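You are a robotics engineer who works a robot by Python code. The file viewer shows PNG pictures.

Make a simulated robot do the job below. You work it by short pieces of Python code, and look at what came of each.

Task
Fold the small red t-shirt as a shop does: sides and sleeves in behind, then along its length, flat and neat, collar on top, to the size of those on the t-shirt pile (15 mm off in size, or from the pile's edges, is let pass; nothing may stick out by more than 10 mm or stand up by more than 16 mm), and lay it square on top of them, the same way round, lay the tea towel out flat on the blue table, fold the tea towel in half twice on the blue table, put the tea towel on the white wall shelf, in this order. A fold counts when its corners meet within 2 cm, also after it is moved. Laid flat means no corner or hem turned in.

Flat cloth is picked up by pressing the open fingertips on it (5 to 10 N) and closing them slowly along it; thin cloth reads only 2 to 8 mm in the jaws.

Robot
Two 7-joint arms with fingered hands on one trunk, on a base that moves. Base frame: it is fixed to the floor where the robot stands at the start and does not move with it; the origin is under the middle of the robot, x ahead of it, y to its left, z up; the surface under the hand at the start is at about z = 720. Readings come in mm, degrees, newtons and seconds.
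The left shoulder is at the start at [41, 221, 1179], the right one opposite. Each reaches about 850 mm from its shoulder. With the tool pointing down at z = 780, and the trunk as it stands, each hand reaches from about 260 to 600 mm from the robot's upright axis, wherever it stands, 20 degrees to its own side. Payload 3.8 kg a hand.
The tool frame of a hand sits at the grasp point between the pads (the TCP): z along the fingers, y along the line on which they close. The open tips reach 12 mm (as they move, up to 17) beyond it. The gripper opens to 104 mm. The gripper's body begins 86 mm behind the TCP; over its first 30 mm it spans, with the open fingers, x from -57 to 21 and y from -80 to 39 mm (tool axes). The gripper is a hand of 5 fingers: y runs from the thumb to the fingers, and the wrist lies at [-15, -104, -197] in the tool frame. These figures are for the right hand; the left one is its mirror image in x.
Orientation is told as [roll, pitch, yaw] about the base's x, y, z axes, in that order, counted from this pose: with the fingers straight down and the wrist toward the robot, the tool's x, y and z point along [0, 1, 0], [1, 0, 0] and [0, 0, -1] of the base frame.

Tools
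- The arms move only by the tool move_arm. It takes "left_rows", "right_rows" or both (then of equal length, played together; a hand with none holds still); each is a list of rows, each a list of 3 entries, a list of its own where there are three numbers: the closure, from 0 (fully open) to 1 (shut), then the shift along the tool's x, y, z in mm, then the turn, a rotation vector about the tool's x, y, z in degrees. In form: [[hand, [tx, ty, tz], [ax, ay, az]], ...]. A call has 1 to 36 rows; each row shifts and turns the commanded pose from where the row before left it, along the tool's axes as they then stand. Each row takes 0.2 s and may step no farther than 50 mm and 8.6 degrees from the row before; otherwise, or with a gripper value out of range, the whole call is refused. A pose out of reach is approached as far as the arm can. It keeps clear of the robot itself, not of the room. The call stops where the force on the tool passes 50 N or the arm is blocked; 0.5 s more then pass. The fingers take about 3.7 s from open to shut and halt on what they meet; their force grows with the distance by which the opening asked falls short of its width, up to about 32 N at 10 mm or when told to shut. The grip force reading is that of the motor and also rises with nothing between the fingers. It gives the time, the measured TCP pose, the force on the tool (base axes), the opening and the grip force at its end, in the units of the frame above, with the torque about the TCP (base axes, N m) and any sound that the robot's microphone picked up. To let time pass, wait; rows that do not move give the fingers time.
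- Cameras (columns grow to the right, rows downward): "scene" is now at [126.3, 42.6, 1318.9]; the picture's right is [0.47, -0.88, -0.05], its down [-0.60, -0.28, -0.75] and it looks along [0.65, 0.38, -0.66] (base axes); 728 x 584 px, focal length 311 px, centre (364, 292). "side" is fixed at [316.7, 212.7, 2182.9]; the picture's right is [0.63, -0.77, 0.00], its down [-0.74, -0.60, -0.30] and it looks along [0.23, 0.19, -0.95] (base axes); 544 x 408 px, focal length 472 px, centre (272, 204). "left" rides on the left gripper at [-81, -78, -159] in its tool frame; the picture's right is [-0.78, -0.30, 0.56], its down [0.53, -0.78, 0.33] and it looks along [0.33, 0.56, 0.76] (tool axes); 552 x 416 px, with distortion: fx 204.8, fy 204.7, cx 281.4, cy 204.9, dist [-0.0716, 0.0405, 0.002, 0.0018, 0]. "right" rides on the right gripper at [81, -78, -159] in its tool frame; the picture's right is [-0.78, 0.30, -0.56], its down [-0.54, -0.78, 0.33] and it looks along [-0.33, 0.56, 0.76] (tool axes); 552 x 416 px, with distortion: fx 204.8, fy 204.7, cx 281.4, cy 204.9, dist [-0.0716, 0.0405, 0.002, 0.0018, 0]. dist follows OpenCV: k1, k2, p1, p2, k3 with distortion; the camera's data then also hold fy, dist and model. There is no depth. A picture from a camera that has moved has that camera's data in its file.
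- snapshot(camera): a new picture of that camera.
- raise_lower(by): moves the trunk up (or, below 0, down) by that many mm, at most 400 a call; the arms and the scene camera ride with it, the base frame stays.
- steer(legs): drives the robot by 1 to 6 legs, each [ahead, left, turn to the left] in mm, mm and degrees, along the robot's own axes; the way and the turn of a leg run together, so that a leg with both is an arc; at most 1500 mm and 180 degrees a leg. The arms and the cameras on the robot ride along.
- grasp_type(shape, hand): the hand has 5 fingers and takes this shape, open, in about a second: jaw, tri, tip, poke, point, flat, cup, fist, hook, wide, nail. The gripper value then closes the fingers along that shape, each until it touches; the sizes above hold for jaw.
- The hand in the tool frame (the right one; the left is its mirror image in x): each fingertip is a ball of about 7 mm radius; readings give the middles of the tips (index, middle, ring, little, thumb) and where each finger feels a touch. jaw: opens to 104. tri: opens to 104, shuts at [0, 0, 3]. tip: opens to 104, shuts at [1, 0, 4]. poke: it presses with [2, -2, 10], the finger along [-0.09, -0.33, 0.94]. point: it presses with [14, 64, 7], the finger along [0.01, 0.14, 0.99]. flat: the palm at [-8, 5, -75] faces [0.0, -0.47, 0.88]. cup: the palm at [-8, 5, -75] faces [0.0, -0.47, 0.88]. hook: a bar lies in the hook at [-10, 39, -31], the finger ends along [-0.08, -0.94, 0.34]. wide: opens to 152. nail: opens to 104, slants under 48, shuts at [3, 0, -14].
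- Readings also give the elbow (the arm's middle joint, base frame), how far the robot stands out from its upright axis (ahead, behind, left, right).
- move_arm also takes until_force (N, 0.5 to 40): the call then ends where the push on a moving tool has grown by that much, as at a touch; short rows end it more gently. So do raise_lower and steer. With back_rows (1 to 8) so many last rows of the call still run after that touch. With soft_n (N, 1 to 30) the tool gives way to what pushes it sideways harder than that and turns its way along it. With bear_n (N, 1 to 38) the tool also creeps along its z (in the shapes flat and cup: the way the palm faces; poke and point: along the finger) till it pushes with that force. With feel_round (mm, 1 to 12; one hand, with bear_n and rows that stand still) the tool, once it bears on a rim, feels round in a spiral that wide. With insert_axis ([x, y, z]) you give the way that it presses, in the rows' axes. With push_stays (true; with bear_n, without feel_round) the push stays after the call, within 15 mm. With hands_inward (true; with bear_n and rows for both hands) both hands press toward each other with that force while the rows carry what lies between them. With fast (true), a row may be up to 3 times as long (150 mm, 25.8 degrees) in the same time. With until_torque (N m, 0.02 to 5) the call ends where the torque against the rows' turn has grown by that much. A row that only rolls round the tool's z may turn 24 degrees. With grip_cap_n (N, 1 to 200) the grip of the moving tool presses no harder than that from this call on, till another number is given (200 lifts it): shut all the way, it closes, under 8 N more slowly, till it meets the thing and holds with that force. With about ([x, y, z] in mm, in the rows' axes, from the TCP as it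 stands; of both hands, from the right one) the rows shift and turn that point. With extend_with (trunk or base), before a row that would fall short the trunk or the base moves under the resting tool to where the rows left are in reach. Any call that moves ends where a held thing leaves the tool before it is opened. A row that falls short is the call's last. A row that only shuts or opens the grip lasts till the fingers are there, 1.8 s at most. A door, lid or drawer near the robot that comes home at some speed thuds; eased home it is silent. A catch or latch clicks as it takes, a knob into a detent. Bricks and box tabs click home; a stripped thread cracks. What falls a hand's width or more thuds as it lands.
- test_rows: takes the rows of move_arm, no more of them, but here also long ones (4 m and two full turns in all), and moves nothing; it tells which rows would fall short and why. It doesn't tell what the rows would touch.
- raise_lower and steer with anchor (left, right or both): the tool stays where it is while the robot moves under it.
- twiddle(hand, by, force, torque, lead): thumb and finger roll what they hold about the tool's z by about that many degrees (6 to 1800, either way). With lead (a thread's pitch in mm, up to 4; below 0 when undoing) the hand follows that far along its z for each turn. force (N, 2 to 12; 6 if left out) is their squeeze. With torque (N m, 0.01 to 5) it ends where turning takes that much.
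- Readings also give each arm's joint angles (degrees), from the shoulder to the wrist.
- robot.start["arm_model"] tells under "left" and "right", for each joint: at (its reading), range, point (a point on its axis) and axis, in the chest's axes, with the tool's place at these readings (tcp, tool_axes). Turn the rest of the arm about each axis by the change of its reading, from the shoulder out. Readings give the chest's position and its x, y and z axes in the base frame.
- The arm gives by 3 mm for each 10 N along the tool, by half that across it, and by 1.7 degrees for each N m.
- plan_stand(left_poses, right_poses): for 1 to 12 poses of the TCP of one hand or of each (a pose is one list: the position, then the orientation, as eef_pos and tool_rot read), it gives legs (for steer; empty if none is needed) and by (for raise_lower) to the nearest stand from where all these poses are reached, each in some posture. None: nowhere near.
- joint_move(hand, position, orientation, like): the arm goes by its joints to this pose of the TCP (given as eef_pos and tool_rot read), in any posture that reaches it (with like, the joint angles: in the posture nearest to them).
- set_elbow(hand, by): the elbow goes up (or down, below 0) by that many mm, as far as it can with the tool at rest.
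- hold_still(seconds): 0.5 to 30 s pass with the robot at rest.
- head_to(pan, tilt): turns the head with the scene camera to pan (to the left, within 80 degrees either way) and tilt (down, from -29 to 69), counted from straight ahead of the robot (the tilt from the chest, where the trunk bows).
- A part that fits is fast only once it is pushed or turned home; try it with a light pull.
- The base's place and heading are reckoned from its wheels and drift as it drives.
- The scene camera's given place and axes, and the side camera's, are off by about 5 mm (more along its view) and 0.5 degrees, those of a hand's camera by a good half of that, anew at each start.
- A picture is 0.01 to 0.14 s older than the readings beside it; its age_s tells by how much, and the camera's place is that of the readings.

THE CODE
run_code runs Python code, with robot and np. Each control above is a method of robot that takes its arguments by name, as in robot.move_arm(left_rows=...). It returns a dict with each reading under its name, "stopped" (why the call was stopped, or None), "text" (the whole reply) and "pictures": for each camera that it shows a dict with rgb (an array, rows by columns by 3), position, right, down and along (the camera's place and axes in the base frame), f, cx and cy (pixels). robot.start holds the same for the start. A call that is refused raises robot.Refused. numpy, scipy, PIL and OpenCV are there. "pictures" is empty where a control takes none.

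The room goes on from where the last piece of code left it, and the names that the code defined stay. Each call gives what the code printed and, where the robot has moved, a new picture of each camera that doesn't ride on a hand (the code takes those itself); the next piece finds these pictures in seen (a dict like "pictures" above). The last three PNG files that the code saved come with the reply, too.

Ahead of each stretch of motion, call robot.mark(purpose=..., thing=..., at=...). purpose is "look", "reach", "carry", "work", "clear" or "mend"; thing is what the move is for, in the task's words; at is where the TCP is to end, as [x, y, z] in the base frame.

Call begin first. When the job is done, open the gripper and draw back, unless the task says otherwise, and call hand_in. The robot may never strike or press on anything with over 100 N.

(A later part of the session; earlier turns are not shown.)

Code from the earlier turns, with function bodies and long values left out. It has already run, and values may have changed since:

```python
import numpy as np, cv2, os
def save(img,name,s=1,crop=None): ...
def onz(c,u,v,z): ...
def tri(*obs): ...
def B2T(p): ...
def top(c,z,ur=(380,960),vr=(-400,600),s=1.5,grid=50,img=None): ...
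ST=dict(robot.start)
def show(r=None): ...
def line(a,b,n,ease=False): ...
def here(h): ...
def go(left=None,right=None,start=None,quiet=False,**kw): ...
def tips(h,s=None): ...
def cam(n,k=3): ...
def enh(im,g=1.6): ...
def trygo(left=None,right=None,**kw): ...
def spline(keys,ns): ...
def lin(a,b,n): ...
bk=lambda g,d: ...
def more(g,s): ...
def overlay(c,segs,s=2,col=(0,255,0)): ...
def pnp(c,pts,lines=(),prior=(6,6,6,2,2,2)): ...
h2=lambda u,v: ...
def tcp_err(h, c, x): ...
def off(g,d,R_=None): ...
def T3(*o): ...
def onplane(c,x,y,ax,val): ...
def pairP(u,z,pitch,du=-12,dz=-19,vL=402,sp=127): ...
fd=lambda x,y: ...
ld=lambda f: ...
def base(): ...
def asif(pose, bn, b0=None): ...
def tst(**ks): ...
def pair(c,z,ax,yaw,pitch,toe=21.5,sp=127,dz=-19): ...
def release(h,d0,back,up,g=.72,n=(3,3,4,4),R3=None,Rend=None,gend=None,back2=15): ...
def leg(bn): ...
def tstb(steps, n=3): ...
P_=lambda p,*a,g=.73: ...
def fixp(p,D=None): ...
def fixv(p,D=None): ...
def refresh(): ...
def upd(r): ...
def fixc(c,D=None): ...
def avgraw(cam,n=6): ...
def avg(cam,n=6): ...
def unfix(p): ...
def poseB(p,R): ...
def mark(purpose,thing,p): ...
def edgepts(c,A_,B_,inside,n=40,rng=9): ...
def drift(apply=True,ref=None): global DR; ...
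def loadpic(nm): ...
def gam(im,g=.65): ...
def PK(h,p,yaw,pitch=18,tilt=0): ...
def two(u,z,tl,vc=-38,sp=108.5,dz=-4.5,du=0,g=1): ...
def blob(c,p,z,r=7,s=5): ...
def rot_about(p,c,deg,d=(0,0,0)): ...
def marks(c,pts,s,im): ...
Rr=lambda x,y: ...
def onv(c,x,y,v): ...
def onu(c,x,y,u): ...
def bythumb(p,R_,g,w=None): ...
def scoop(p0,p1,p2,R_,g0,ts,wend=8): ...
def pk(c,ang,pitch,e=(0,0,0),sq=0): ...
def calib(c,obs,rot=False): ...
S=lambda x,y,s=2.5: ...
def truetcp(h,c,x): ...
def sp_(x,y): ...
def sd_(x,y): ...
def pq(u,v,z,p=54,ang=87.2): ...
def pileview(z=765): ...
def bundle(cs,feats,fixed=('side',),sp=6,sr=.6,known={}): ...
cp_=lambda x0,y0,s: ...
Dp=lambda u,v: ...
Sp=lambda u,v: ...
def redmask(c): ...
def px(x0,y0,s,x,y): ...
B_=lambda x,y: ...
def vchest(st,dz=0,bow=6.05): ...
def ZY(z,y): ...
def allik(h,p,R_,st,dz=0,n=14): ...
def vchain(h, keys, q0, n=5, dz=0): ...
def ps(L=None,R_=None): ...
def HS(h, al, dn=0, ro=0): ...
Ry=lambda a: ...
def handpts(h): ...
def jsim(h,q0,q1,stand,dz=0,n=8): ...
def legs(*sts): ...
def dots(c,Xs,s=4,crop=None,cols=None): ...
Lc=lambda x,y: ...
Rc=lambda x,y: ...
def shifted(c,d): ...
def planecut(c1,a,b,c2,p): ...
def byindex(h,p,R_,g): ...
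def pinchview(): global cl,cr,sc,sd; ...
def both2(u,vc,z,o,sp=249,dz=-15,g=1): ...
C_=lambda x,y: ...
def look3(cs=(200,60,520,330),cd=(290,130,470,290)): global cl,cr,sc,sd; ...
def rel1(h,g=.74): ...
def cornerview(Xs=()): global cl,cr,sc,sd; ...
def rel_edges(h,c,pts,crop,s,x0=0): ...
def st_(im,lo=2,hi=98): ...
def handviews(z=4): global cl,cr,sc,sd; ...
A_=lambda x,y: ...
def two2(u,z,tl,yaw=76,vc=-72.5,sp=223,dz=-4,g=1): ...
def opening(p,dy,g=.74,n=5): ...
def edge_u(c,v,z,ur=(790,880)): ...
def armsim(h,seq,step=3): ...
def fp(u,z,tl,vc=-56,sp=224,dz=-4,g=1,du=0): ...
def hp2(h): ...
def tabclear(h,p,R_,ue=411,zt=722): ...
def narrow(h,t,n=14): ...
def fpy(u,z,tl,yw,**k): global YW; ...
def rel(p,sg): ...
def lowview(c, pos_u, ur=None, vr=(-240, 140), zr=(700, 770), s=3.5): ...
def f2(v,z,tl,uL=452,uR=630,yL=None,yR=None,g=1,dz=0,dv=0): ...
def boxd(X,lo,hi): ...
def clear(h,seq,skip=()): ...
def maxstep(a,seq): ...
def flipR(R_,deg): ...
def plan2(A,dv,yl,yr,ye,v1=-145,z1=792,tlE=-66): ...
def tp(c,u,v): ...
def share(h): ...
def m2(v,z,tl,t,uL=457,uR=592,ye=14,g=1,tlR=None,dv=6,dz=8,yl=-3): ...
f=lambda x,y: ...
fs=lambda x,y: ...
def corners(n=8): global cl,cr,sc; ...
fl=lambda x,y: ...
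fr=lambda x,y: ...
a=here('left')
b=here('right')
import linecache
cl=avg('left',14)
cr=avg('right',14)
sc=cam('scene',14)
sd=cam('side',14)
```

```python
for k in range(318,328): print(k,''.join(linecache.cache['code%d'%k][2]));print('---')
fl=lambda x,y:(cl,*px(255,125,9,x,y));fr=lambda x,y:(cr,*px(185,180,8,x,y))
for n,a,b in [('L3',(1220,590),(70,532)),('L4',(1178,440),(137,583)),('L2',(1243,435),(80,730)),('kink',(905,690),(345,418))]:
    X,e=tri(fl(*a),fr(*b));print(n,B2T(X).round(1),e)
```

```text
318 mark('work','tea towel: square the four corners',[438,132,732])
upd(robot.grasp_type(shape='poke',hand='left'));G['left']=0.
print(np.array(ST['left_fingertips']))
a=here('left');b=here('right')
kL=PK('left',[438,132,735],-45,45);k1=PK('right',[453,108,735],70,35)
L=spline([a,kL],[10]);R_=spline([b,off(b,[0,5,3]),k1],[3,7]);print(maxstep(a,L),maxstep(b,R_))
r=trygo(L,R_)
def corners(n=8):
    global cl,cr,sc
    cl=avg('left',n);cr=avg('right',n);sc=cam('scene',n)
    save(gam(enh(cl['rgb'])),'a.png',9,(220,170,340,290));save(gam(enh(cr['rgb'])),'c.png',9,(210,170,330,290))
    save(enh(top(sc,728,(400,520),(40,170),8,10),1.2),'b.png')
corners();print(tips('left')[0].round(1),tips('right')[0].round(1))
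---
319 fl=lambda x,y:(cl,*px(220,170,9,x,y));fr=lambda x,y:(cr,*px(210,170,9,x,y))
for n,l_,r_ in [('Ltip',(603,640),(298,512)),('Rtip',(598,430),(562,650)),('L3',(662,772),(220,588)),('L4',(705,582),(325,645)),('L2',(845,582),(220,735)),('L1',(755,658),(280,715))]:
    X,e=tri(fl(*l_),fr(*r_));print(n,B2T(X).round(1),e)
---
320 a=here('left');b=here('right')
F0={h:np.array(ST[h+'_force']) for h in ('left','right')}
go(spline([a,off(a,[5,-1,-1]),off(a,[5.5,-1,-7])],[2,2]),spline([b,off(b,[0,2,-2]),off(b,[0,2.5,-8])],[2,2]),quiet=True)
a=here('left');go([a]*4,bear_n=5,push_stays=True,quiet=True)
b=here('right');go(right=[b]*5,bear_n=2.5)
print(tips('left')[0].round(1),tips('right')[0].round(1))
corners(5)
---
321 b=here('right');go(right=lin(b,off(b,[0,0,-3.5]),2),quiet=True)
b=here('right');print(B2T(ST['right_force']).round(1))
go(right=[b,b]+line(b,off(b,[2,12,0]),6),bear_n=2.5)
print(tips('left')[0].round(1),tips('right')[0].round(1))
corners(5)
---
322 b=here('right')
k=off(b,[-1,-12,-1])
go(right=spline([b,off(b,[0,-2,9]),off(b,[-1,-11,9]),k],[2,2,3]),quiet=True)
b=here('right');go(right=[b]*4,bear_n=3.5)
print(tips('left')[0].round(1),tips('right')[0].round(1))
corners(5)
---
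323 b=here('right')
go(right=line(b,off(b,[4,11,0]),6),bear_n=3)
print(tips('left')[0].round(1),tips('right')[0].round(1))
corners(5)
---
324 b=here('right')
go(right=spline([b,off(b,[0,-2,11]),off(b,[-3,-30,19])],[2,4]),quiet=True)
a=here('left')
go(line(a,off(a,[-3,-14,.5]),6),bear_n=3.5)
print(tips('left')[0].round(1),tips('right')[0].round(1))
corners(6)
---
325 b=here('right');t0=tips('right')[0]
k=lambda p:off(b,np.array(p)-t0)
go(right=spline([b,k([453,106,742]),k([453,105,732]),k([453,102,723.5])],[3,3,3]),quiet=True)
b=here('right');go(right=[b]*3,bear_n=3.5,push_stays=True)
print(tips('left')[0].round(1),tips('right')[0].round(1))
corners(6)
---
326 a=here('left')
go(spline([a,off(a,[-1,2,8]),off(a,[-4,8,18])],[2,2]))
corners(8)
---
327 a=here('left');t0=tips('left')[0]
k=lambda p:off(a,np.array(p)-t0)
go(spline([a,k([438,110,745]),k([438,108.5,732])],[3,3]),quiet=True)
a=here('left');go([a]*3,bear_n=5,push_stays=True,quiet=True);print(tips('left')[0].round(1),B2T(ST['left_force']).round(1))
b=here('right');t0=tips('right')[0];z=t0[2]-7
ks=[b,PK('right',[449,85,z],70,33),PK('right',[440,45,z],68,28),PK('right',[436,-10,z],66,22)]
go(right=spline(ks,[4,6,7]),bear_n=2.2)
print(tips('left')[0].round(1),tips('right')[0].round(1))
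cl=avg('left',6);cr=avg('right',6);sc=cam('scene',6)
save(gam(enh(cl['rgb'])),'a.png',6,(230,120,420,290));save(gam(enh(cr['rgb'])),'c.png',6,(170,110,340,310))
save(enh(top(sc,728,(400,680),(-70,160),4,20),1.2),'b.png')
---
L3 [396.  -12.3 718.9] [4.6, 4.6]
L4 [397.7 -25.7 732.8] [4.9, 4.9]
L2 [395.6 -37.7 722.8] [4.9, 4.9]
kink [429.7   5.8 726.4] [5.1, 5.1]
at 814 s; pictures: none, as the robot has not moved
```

```python
def kt(h,p,R_=None):
    # pose that puts the told centre of the poke fingertip at p
    a=here(h);R_=a[1] if R_ is None else R_
    t=a[1].T@(tips(h)[0]-a[0]);return (np.array(p,float)-R_@t,R_,0.)
a=here('left');b=here('right')
L=spline([a,kt('left',[512,68,750]),kt('left',[517,62,734])],[6,3])
R_=spline([b,kt('right',[434,-39,742]),kt('right',[433,-40,725])],[5,4])
print(clear('left',L),clear('right',R_),maxstep(a,L),maxstep(b,R_))
mark('work','tea towel: smooth the second fold out to its far corner',L[-1][0])
r=trygo(L,R_)
b=here('right');go(right=[b]*4,bear_n=6,push_stays=True)
print(tips('left')[0].round(1),tips('right')[0].round(1))
def views(n=8,lc=(230,110,420,290),rc=(170,150,340,320)):
    global cl,cr,sc,sd
    cl=avg('left',n);cr=avg('right',n);sc=cam('scene',n);sd=cam('side',n)
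    save(gam(enh(cl['rgb'])),'a.png',6,lc);save(gam(enh(cr['rgb'])),'c.png',6,rc)
    save(np.hstack([enh(top(c,728,(380,680),(-160,130),3,20),1.2) for c in (sc,sd)]),'b.png')
views()
```

```text
{'table': (1, 8, 1)} {'table': (-7, 8, 1)} (np.float64(13.7), np.float64(0.0)) (np.float64(7.2), np.float64(0.0))
t 815.9 stopped None
  left T [517.4  63.5 736.3] rpyT [ -0.3 -30.  -54.8] F [ 0.7 -1.1  0. ] w 0.0 gf 0.1 q [ 27.  49. -70. 107.  -4.  -4.  44.] elb [249. 474. 988.]
  right T [436.1 -40.8 728.3] rpyT [ -0.2 -22.   66.1] F [-0.3  0.3  1.2] w 0.0 gf 0.1 q [ 37.  68. -86. 117. -15.   3.  55.] elb [ 243. -431. 1067.]
t 816.8 stopped None
  left T [517.5  63.5 736.6] rpyT [ -0.3 -30.  -54.9] F [ 0.7 -0.9  0.3] w 0.0 gf 0.0 q [ 27.  49. -70. 107.  -4.  -4.  44.] elb [249. 474. 988.]
  right T [436.1 -40.4 726.8] rpyT [ -0.3 -22.1  66.1] F [-0.5  0.4  4.9] w 0.0 gf 0.1 q [ 36.  68. -86. 116. -15.   3.  55.] elb [ 243. -430. 1065.]
[517.2  61.5 733.9] [435.5 -37.9 724.4]
at 817 s; pictures: scene, side, a.png, c.png, b.png
```

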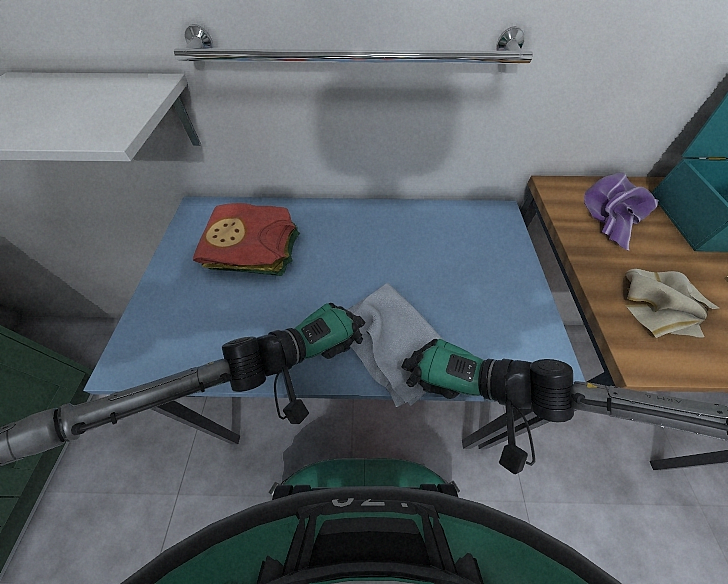

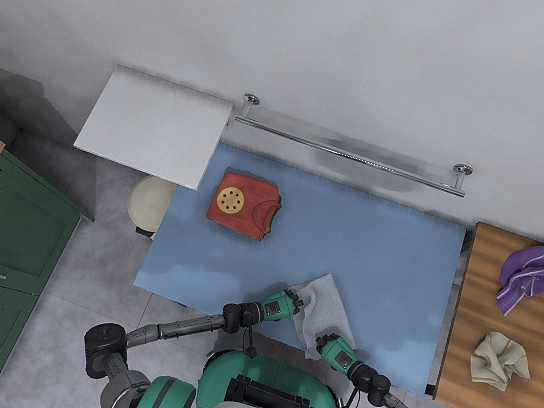

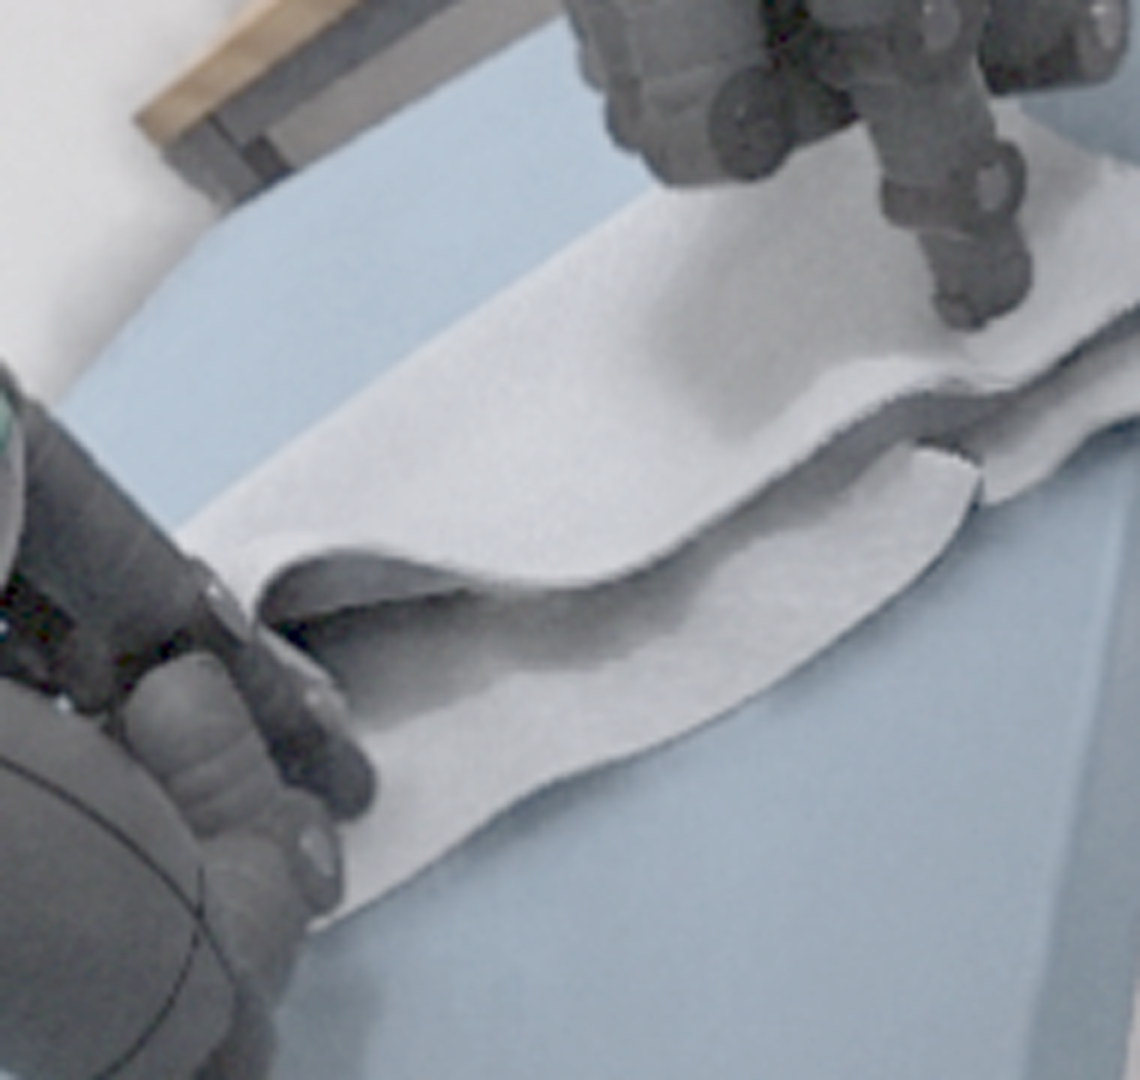

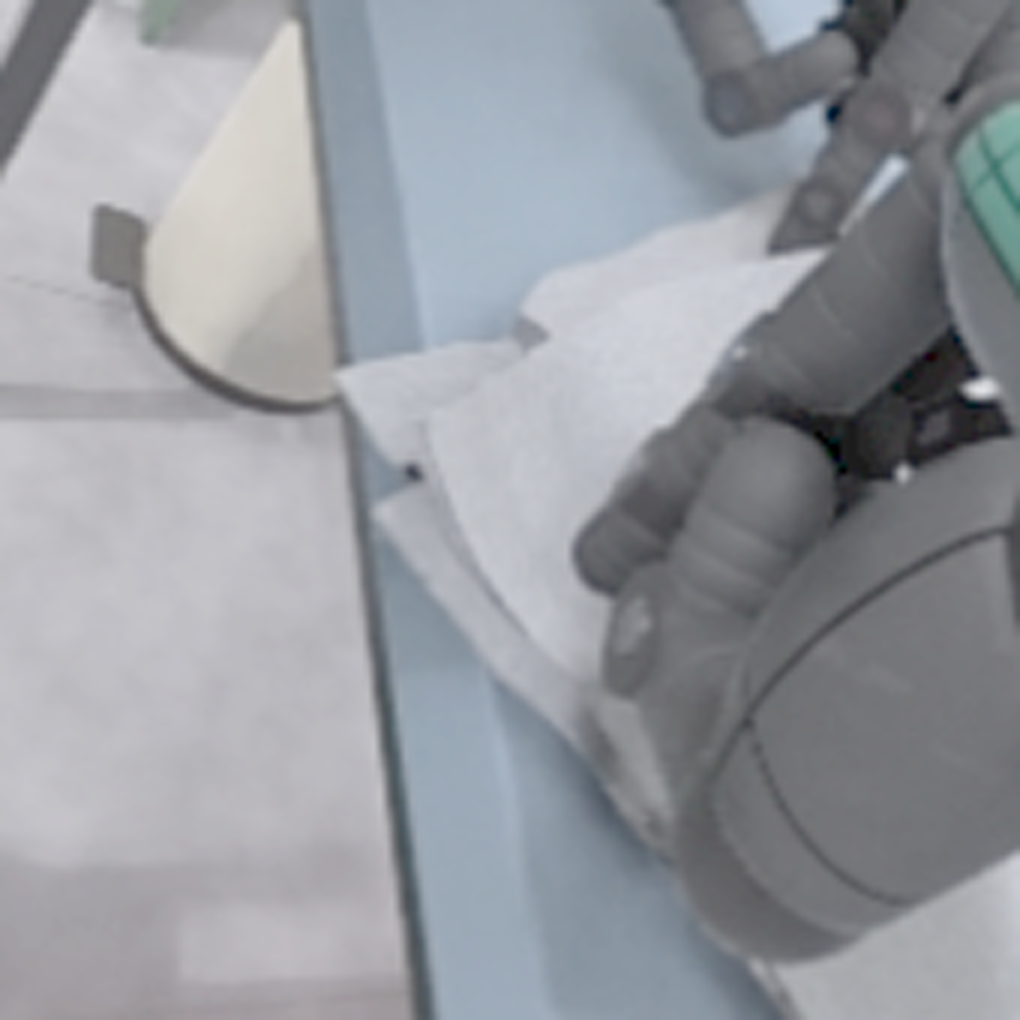

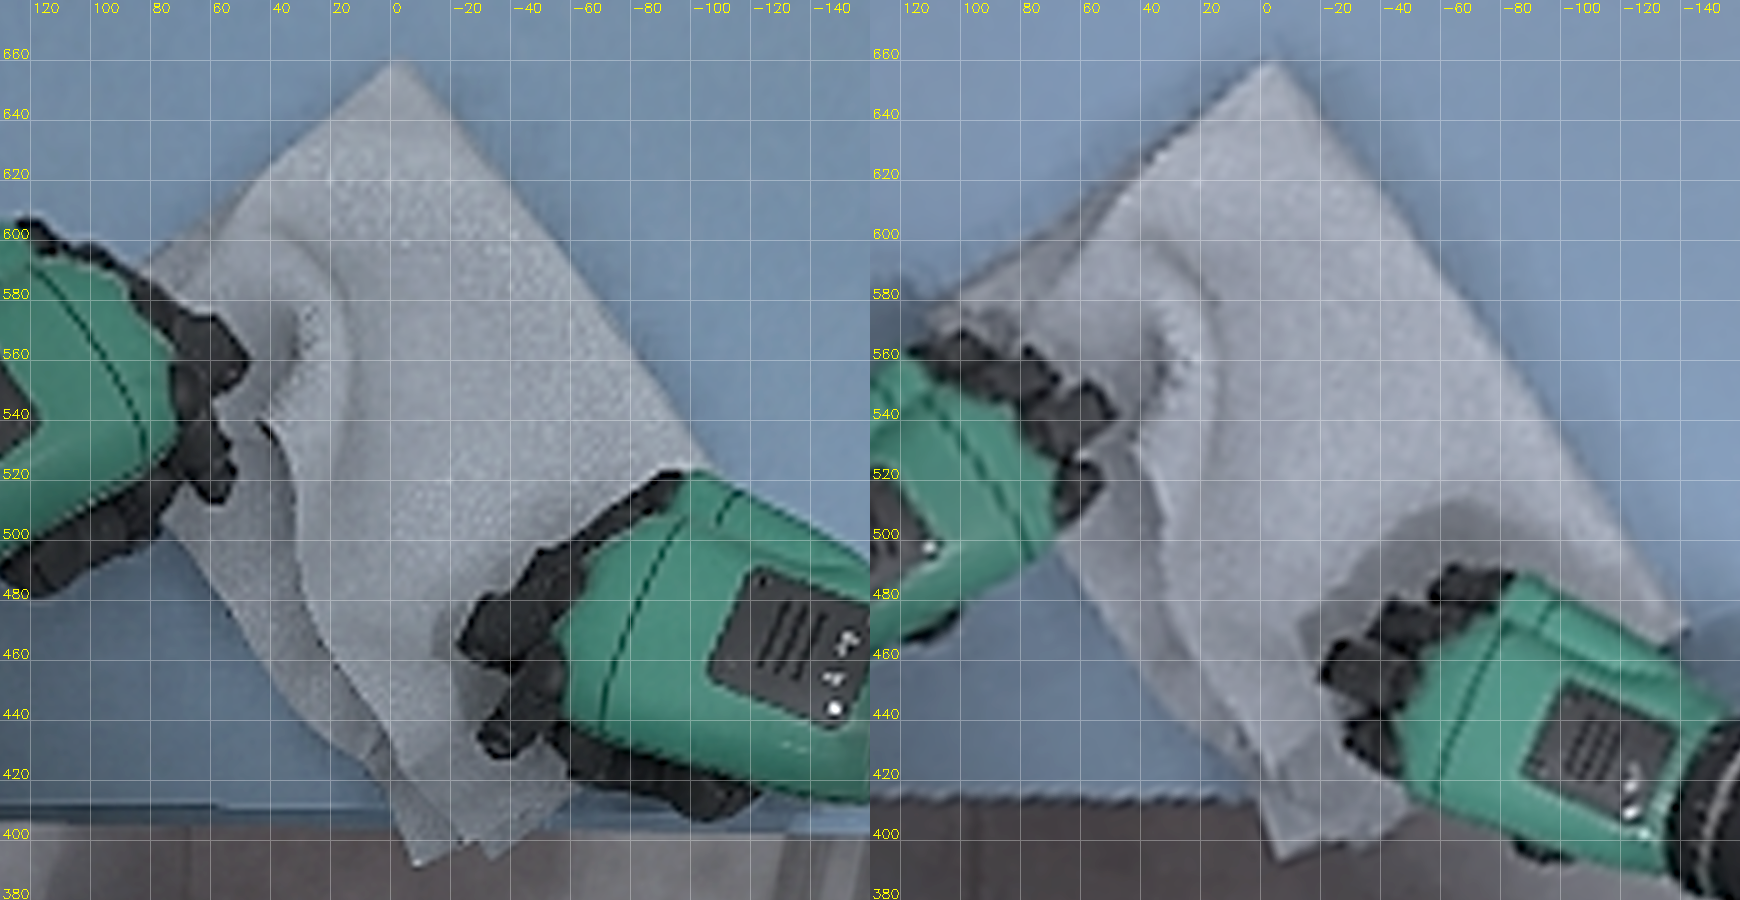

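```python
e1=np.array([.81,.585,0]);e2=np.array([-.585,.81,0])
a=here('left');go(lin(a,off(a,[0,0,-5.5]),2),quiet=True);print(tips('left')[0].round(1),B2T(ST['left_force']).round(1))
a=here('left');go([a]*2+line(a,off(a,18*e1),6),bear_n=2)
print(tips('left')[0].round(1),tips('right')[0].round(1))
views(6,(230,110,440,290))
```

```text
[517.2  60.7 732.1] [ 0.7 -0.4  4.6]
t 819.8 stopped None
  left T [531.7  73.9 734.6] rpyT [ -0.  -29.7 -55.1] F [-0.3 -1.4  1.8] w 0.0 gf 0.0 q [ 30.  50. -72. 104.  -3.  -3.  44.] elb [258. 476. 995.]
  right T [436.1 -40.7 726.6] rpyT [ -0.3 -22.2  66.2] F [-0.1  1.3  5.4] w 0.0 gf 0.0 q [ 36.  68. -86. 116. -15.   3.  55.] elb [ 242. -430. 1065.]
[530.4  71.3 731.7] [435.5 -38.1 724.2]
at 820 s; pictures: scene, side, a.png, c.png, b.png
```

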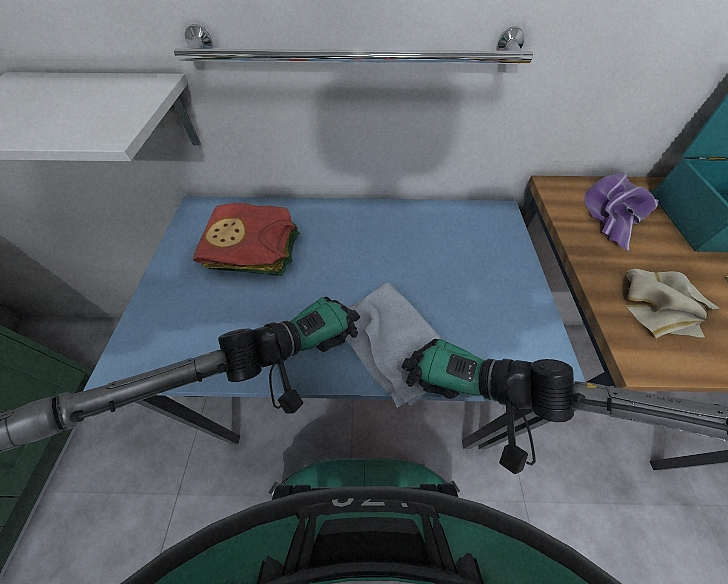

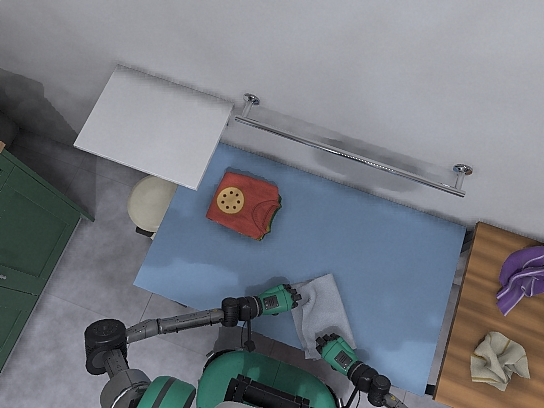

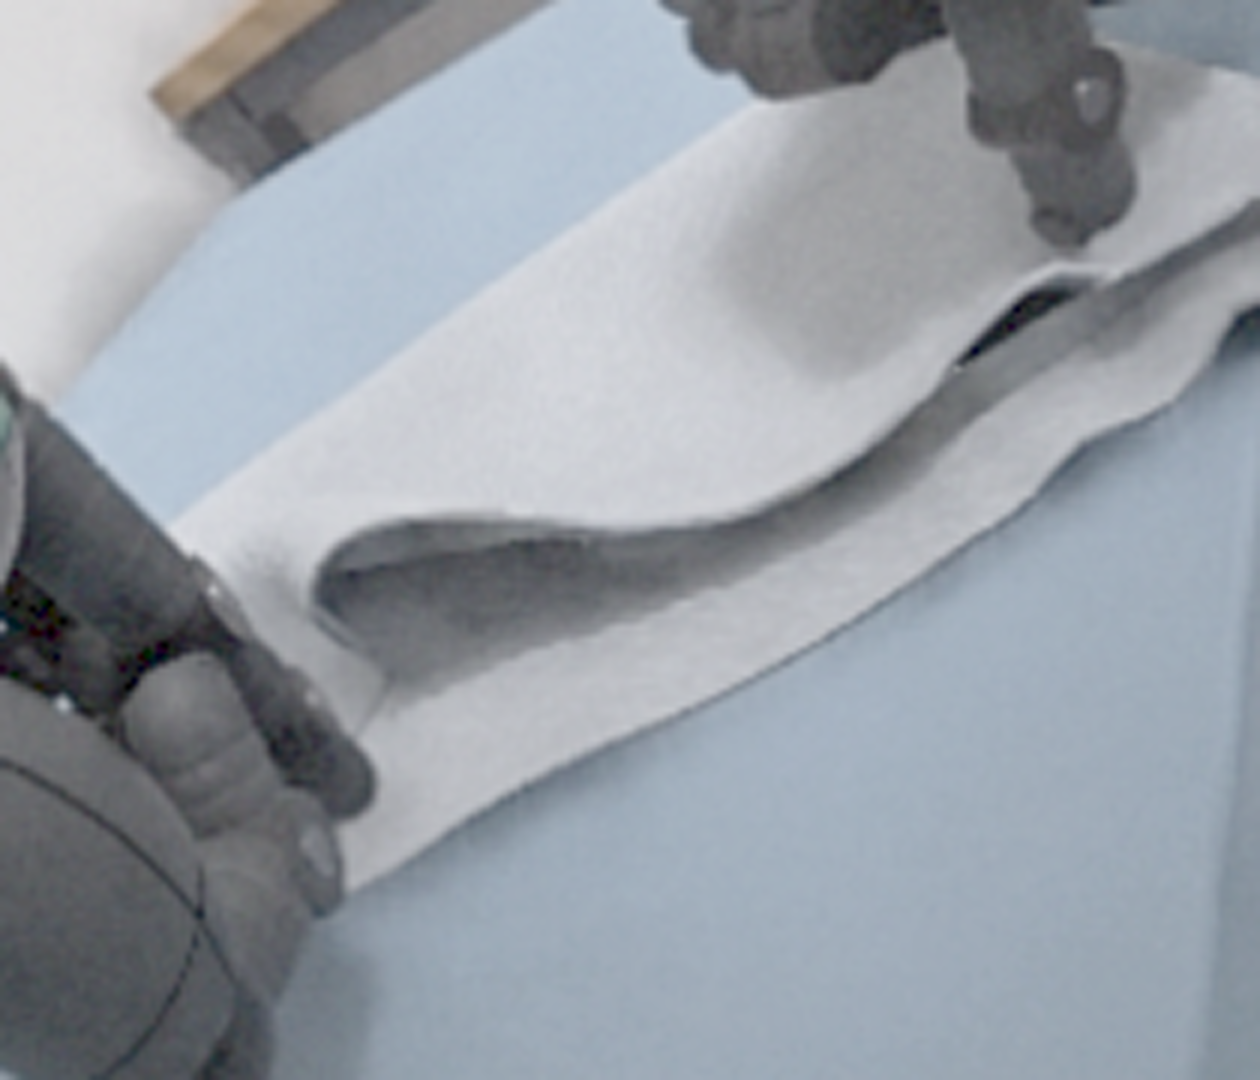

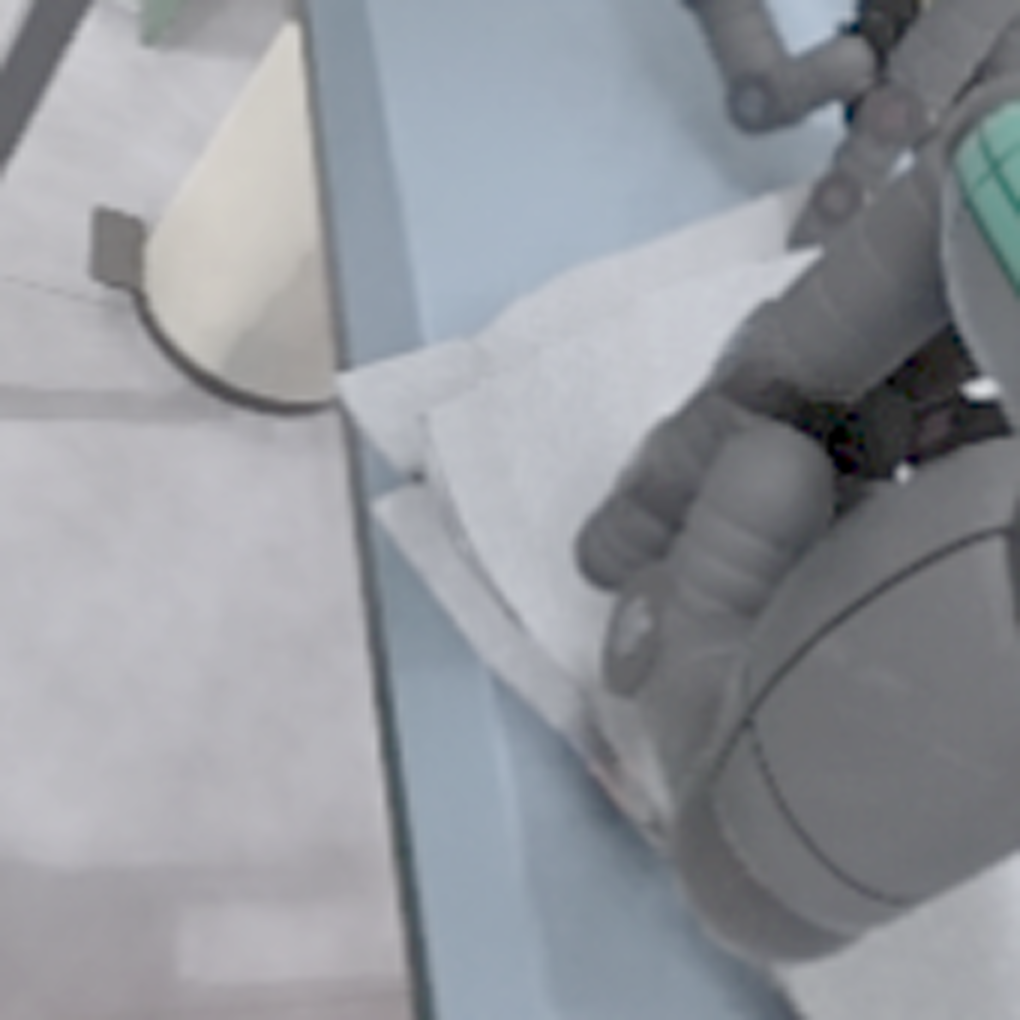

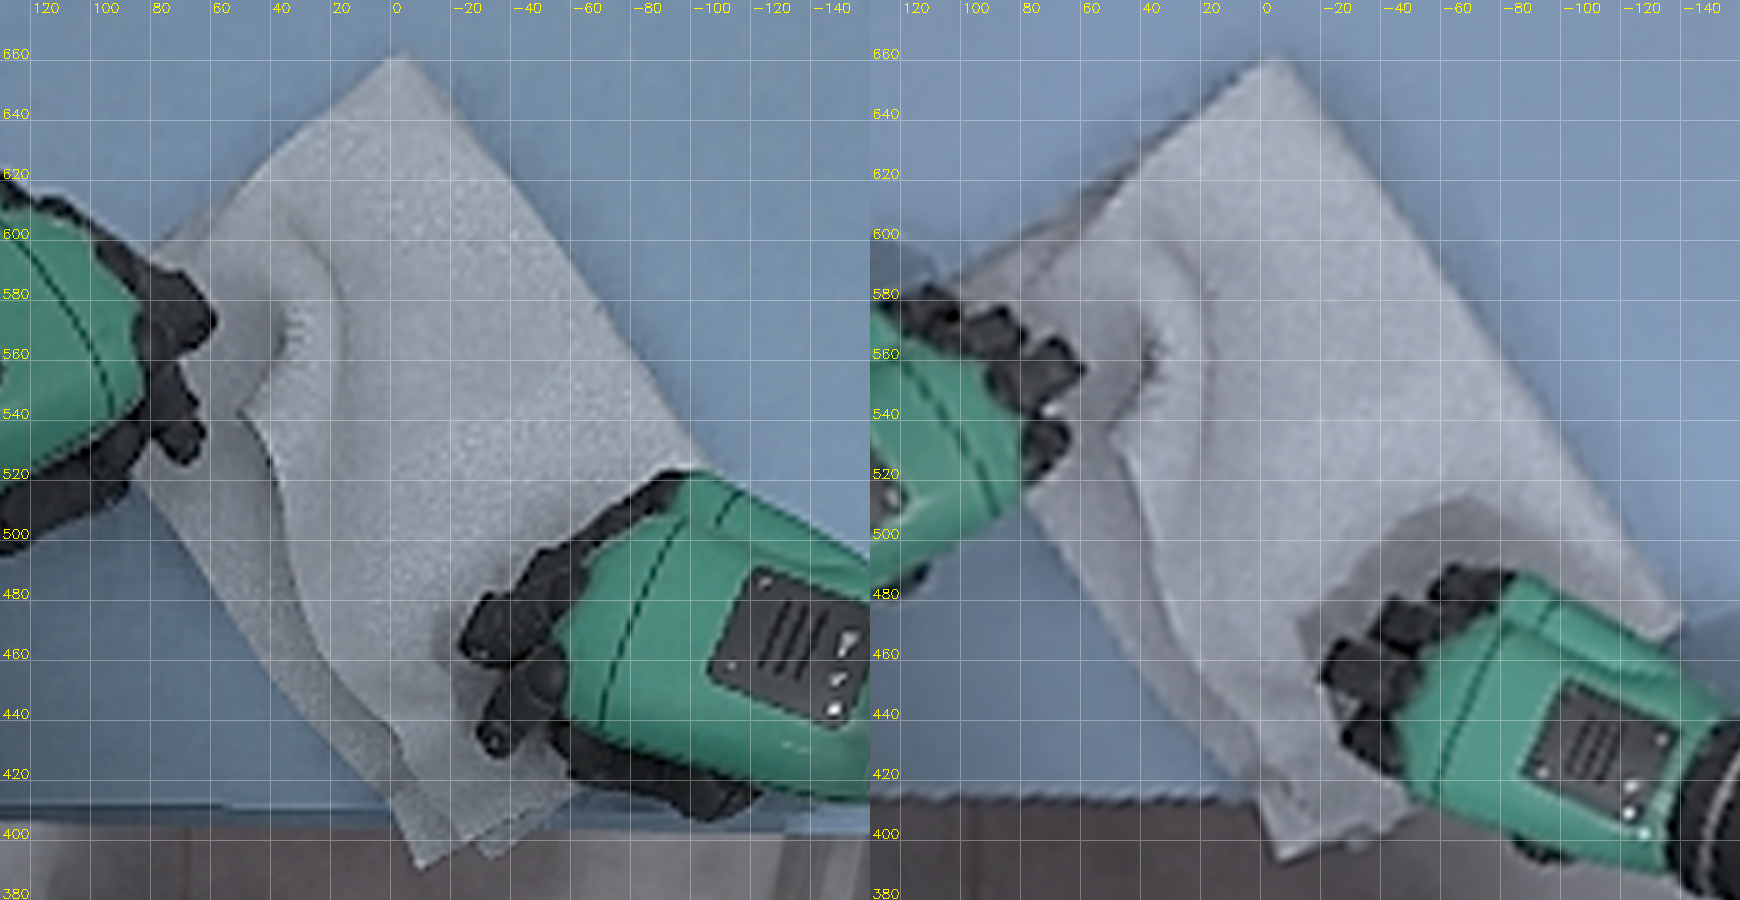

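```python
fl=lambda x,y:(cl,*px(230,110,6,x,y))
for p in [(385,690),(360,730),(340,640),(315,595),(265,570)]: print(p,[B2T(onz(*fl(*p),z)).round(0) for z in (728,735,745)])
save(enh(top(sc,728,(500,640),(0,140),7,20),1.5),'b.png')
save(gam(enh(cl['rgb'])),'a.png',12,(240,180,320,270))
```

```text
(385, 690) [array([543.,  45., 728.]), array([532.,  51., 735.]), array([517.,  61., 745.])]
(360, 730) [array([544.,  54., 728.]), array([533.,  60., 735.]), array([518.,  69., 745.])]
(340, 640) [array([566.,  30., 728.]), array([554.,  37., 735.]), array([536.,  48., 745.])]
(315, 595) [array([585.,  14., 728.]), array([572.,  23., 735.]), array([552.,  35., 745.])]
(265, 570) [array([614.,   1., 728.]), array([599.,  10., 735.]), array([577.,  24., 745.])]
at 820 s; pictures: b.png, a.png
```

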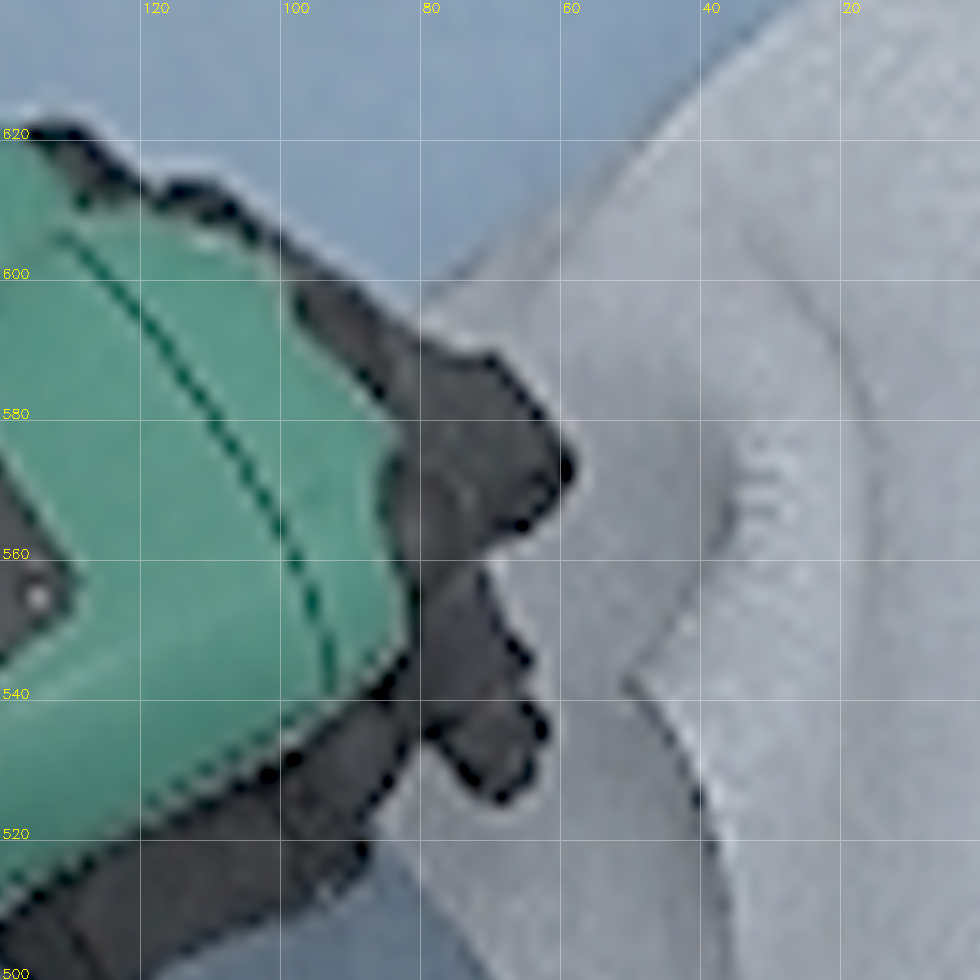

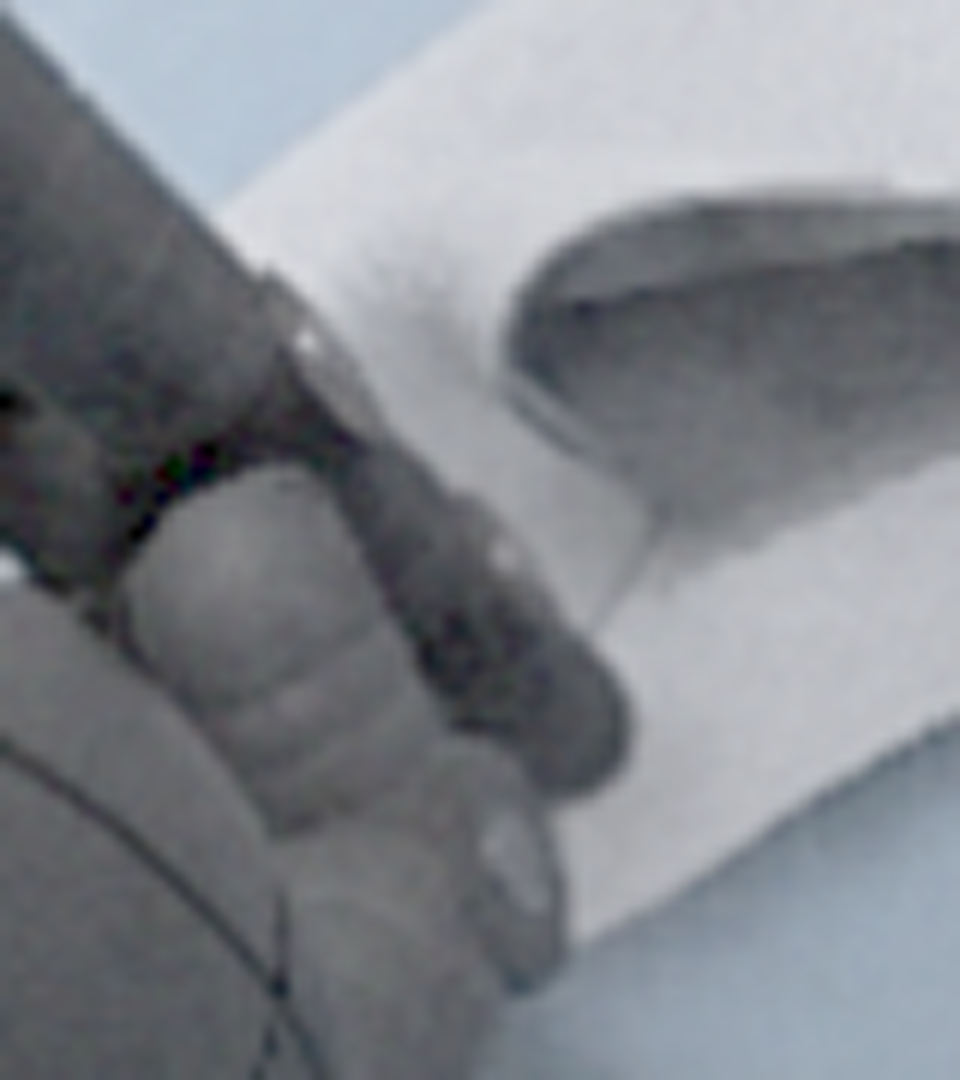

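```python
a=here('left')
L=spline([a,off(a,[1,0,11]),kt('left',[555,62,743]),kt('left',[559,60,731.5])],[2,3,3])
print(clear('left',L));go(L,quiet=True);print(tips('left')[0].round(1),B2T(ST['left_force']).round(1))
a=here('left');go([a]*2+line(a,off(a,[11,14,0]),6),bear_n=2)
print(tips('left')[0].round(1),tips('right')[0].round(1))
views(6,(230,90,450,280))
```

```text
{'table': (-1, 7, 1)}
[559.3  60.2 731.7] [ 0.3 -1.3  1.5]
t 824.0 stopped None
  left T [571.3  75.6 734.3] rpyT [  0.  -29.8 -55.1] F [-0.1 -2.6  3.8] w 0.0 gf 0.1 q [ 39.  47. -77.  98.   1.   0.  46.] elb [ 289.  467. 1003.]
  right T [436.9 -40.1 726.9] rpyT [ -0.4 -22.2  66.2] F [1.6 1.1 6.2] w 0.0 gf 0.0 q [ 36.  68. -86. 116. -15.   3.  55.] elb [ 243. -430. 1065.]
[570.   73.1 731.4] [430.5 -43.9 724.2]
at 825 s; pictures: scene, side, a.png, c.png, b.png
```

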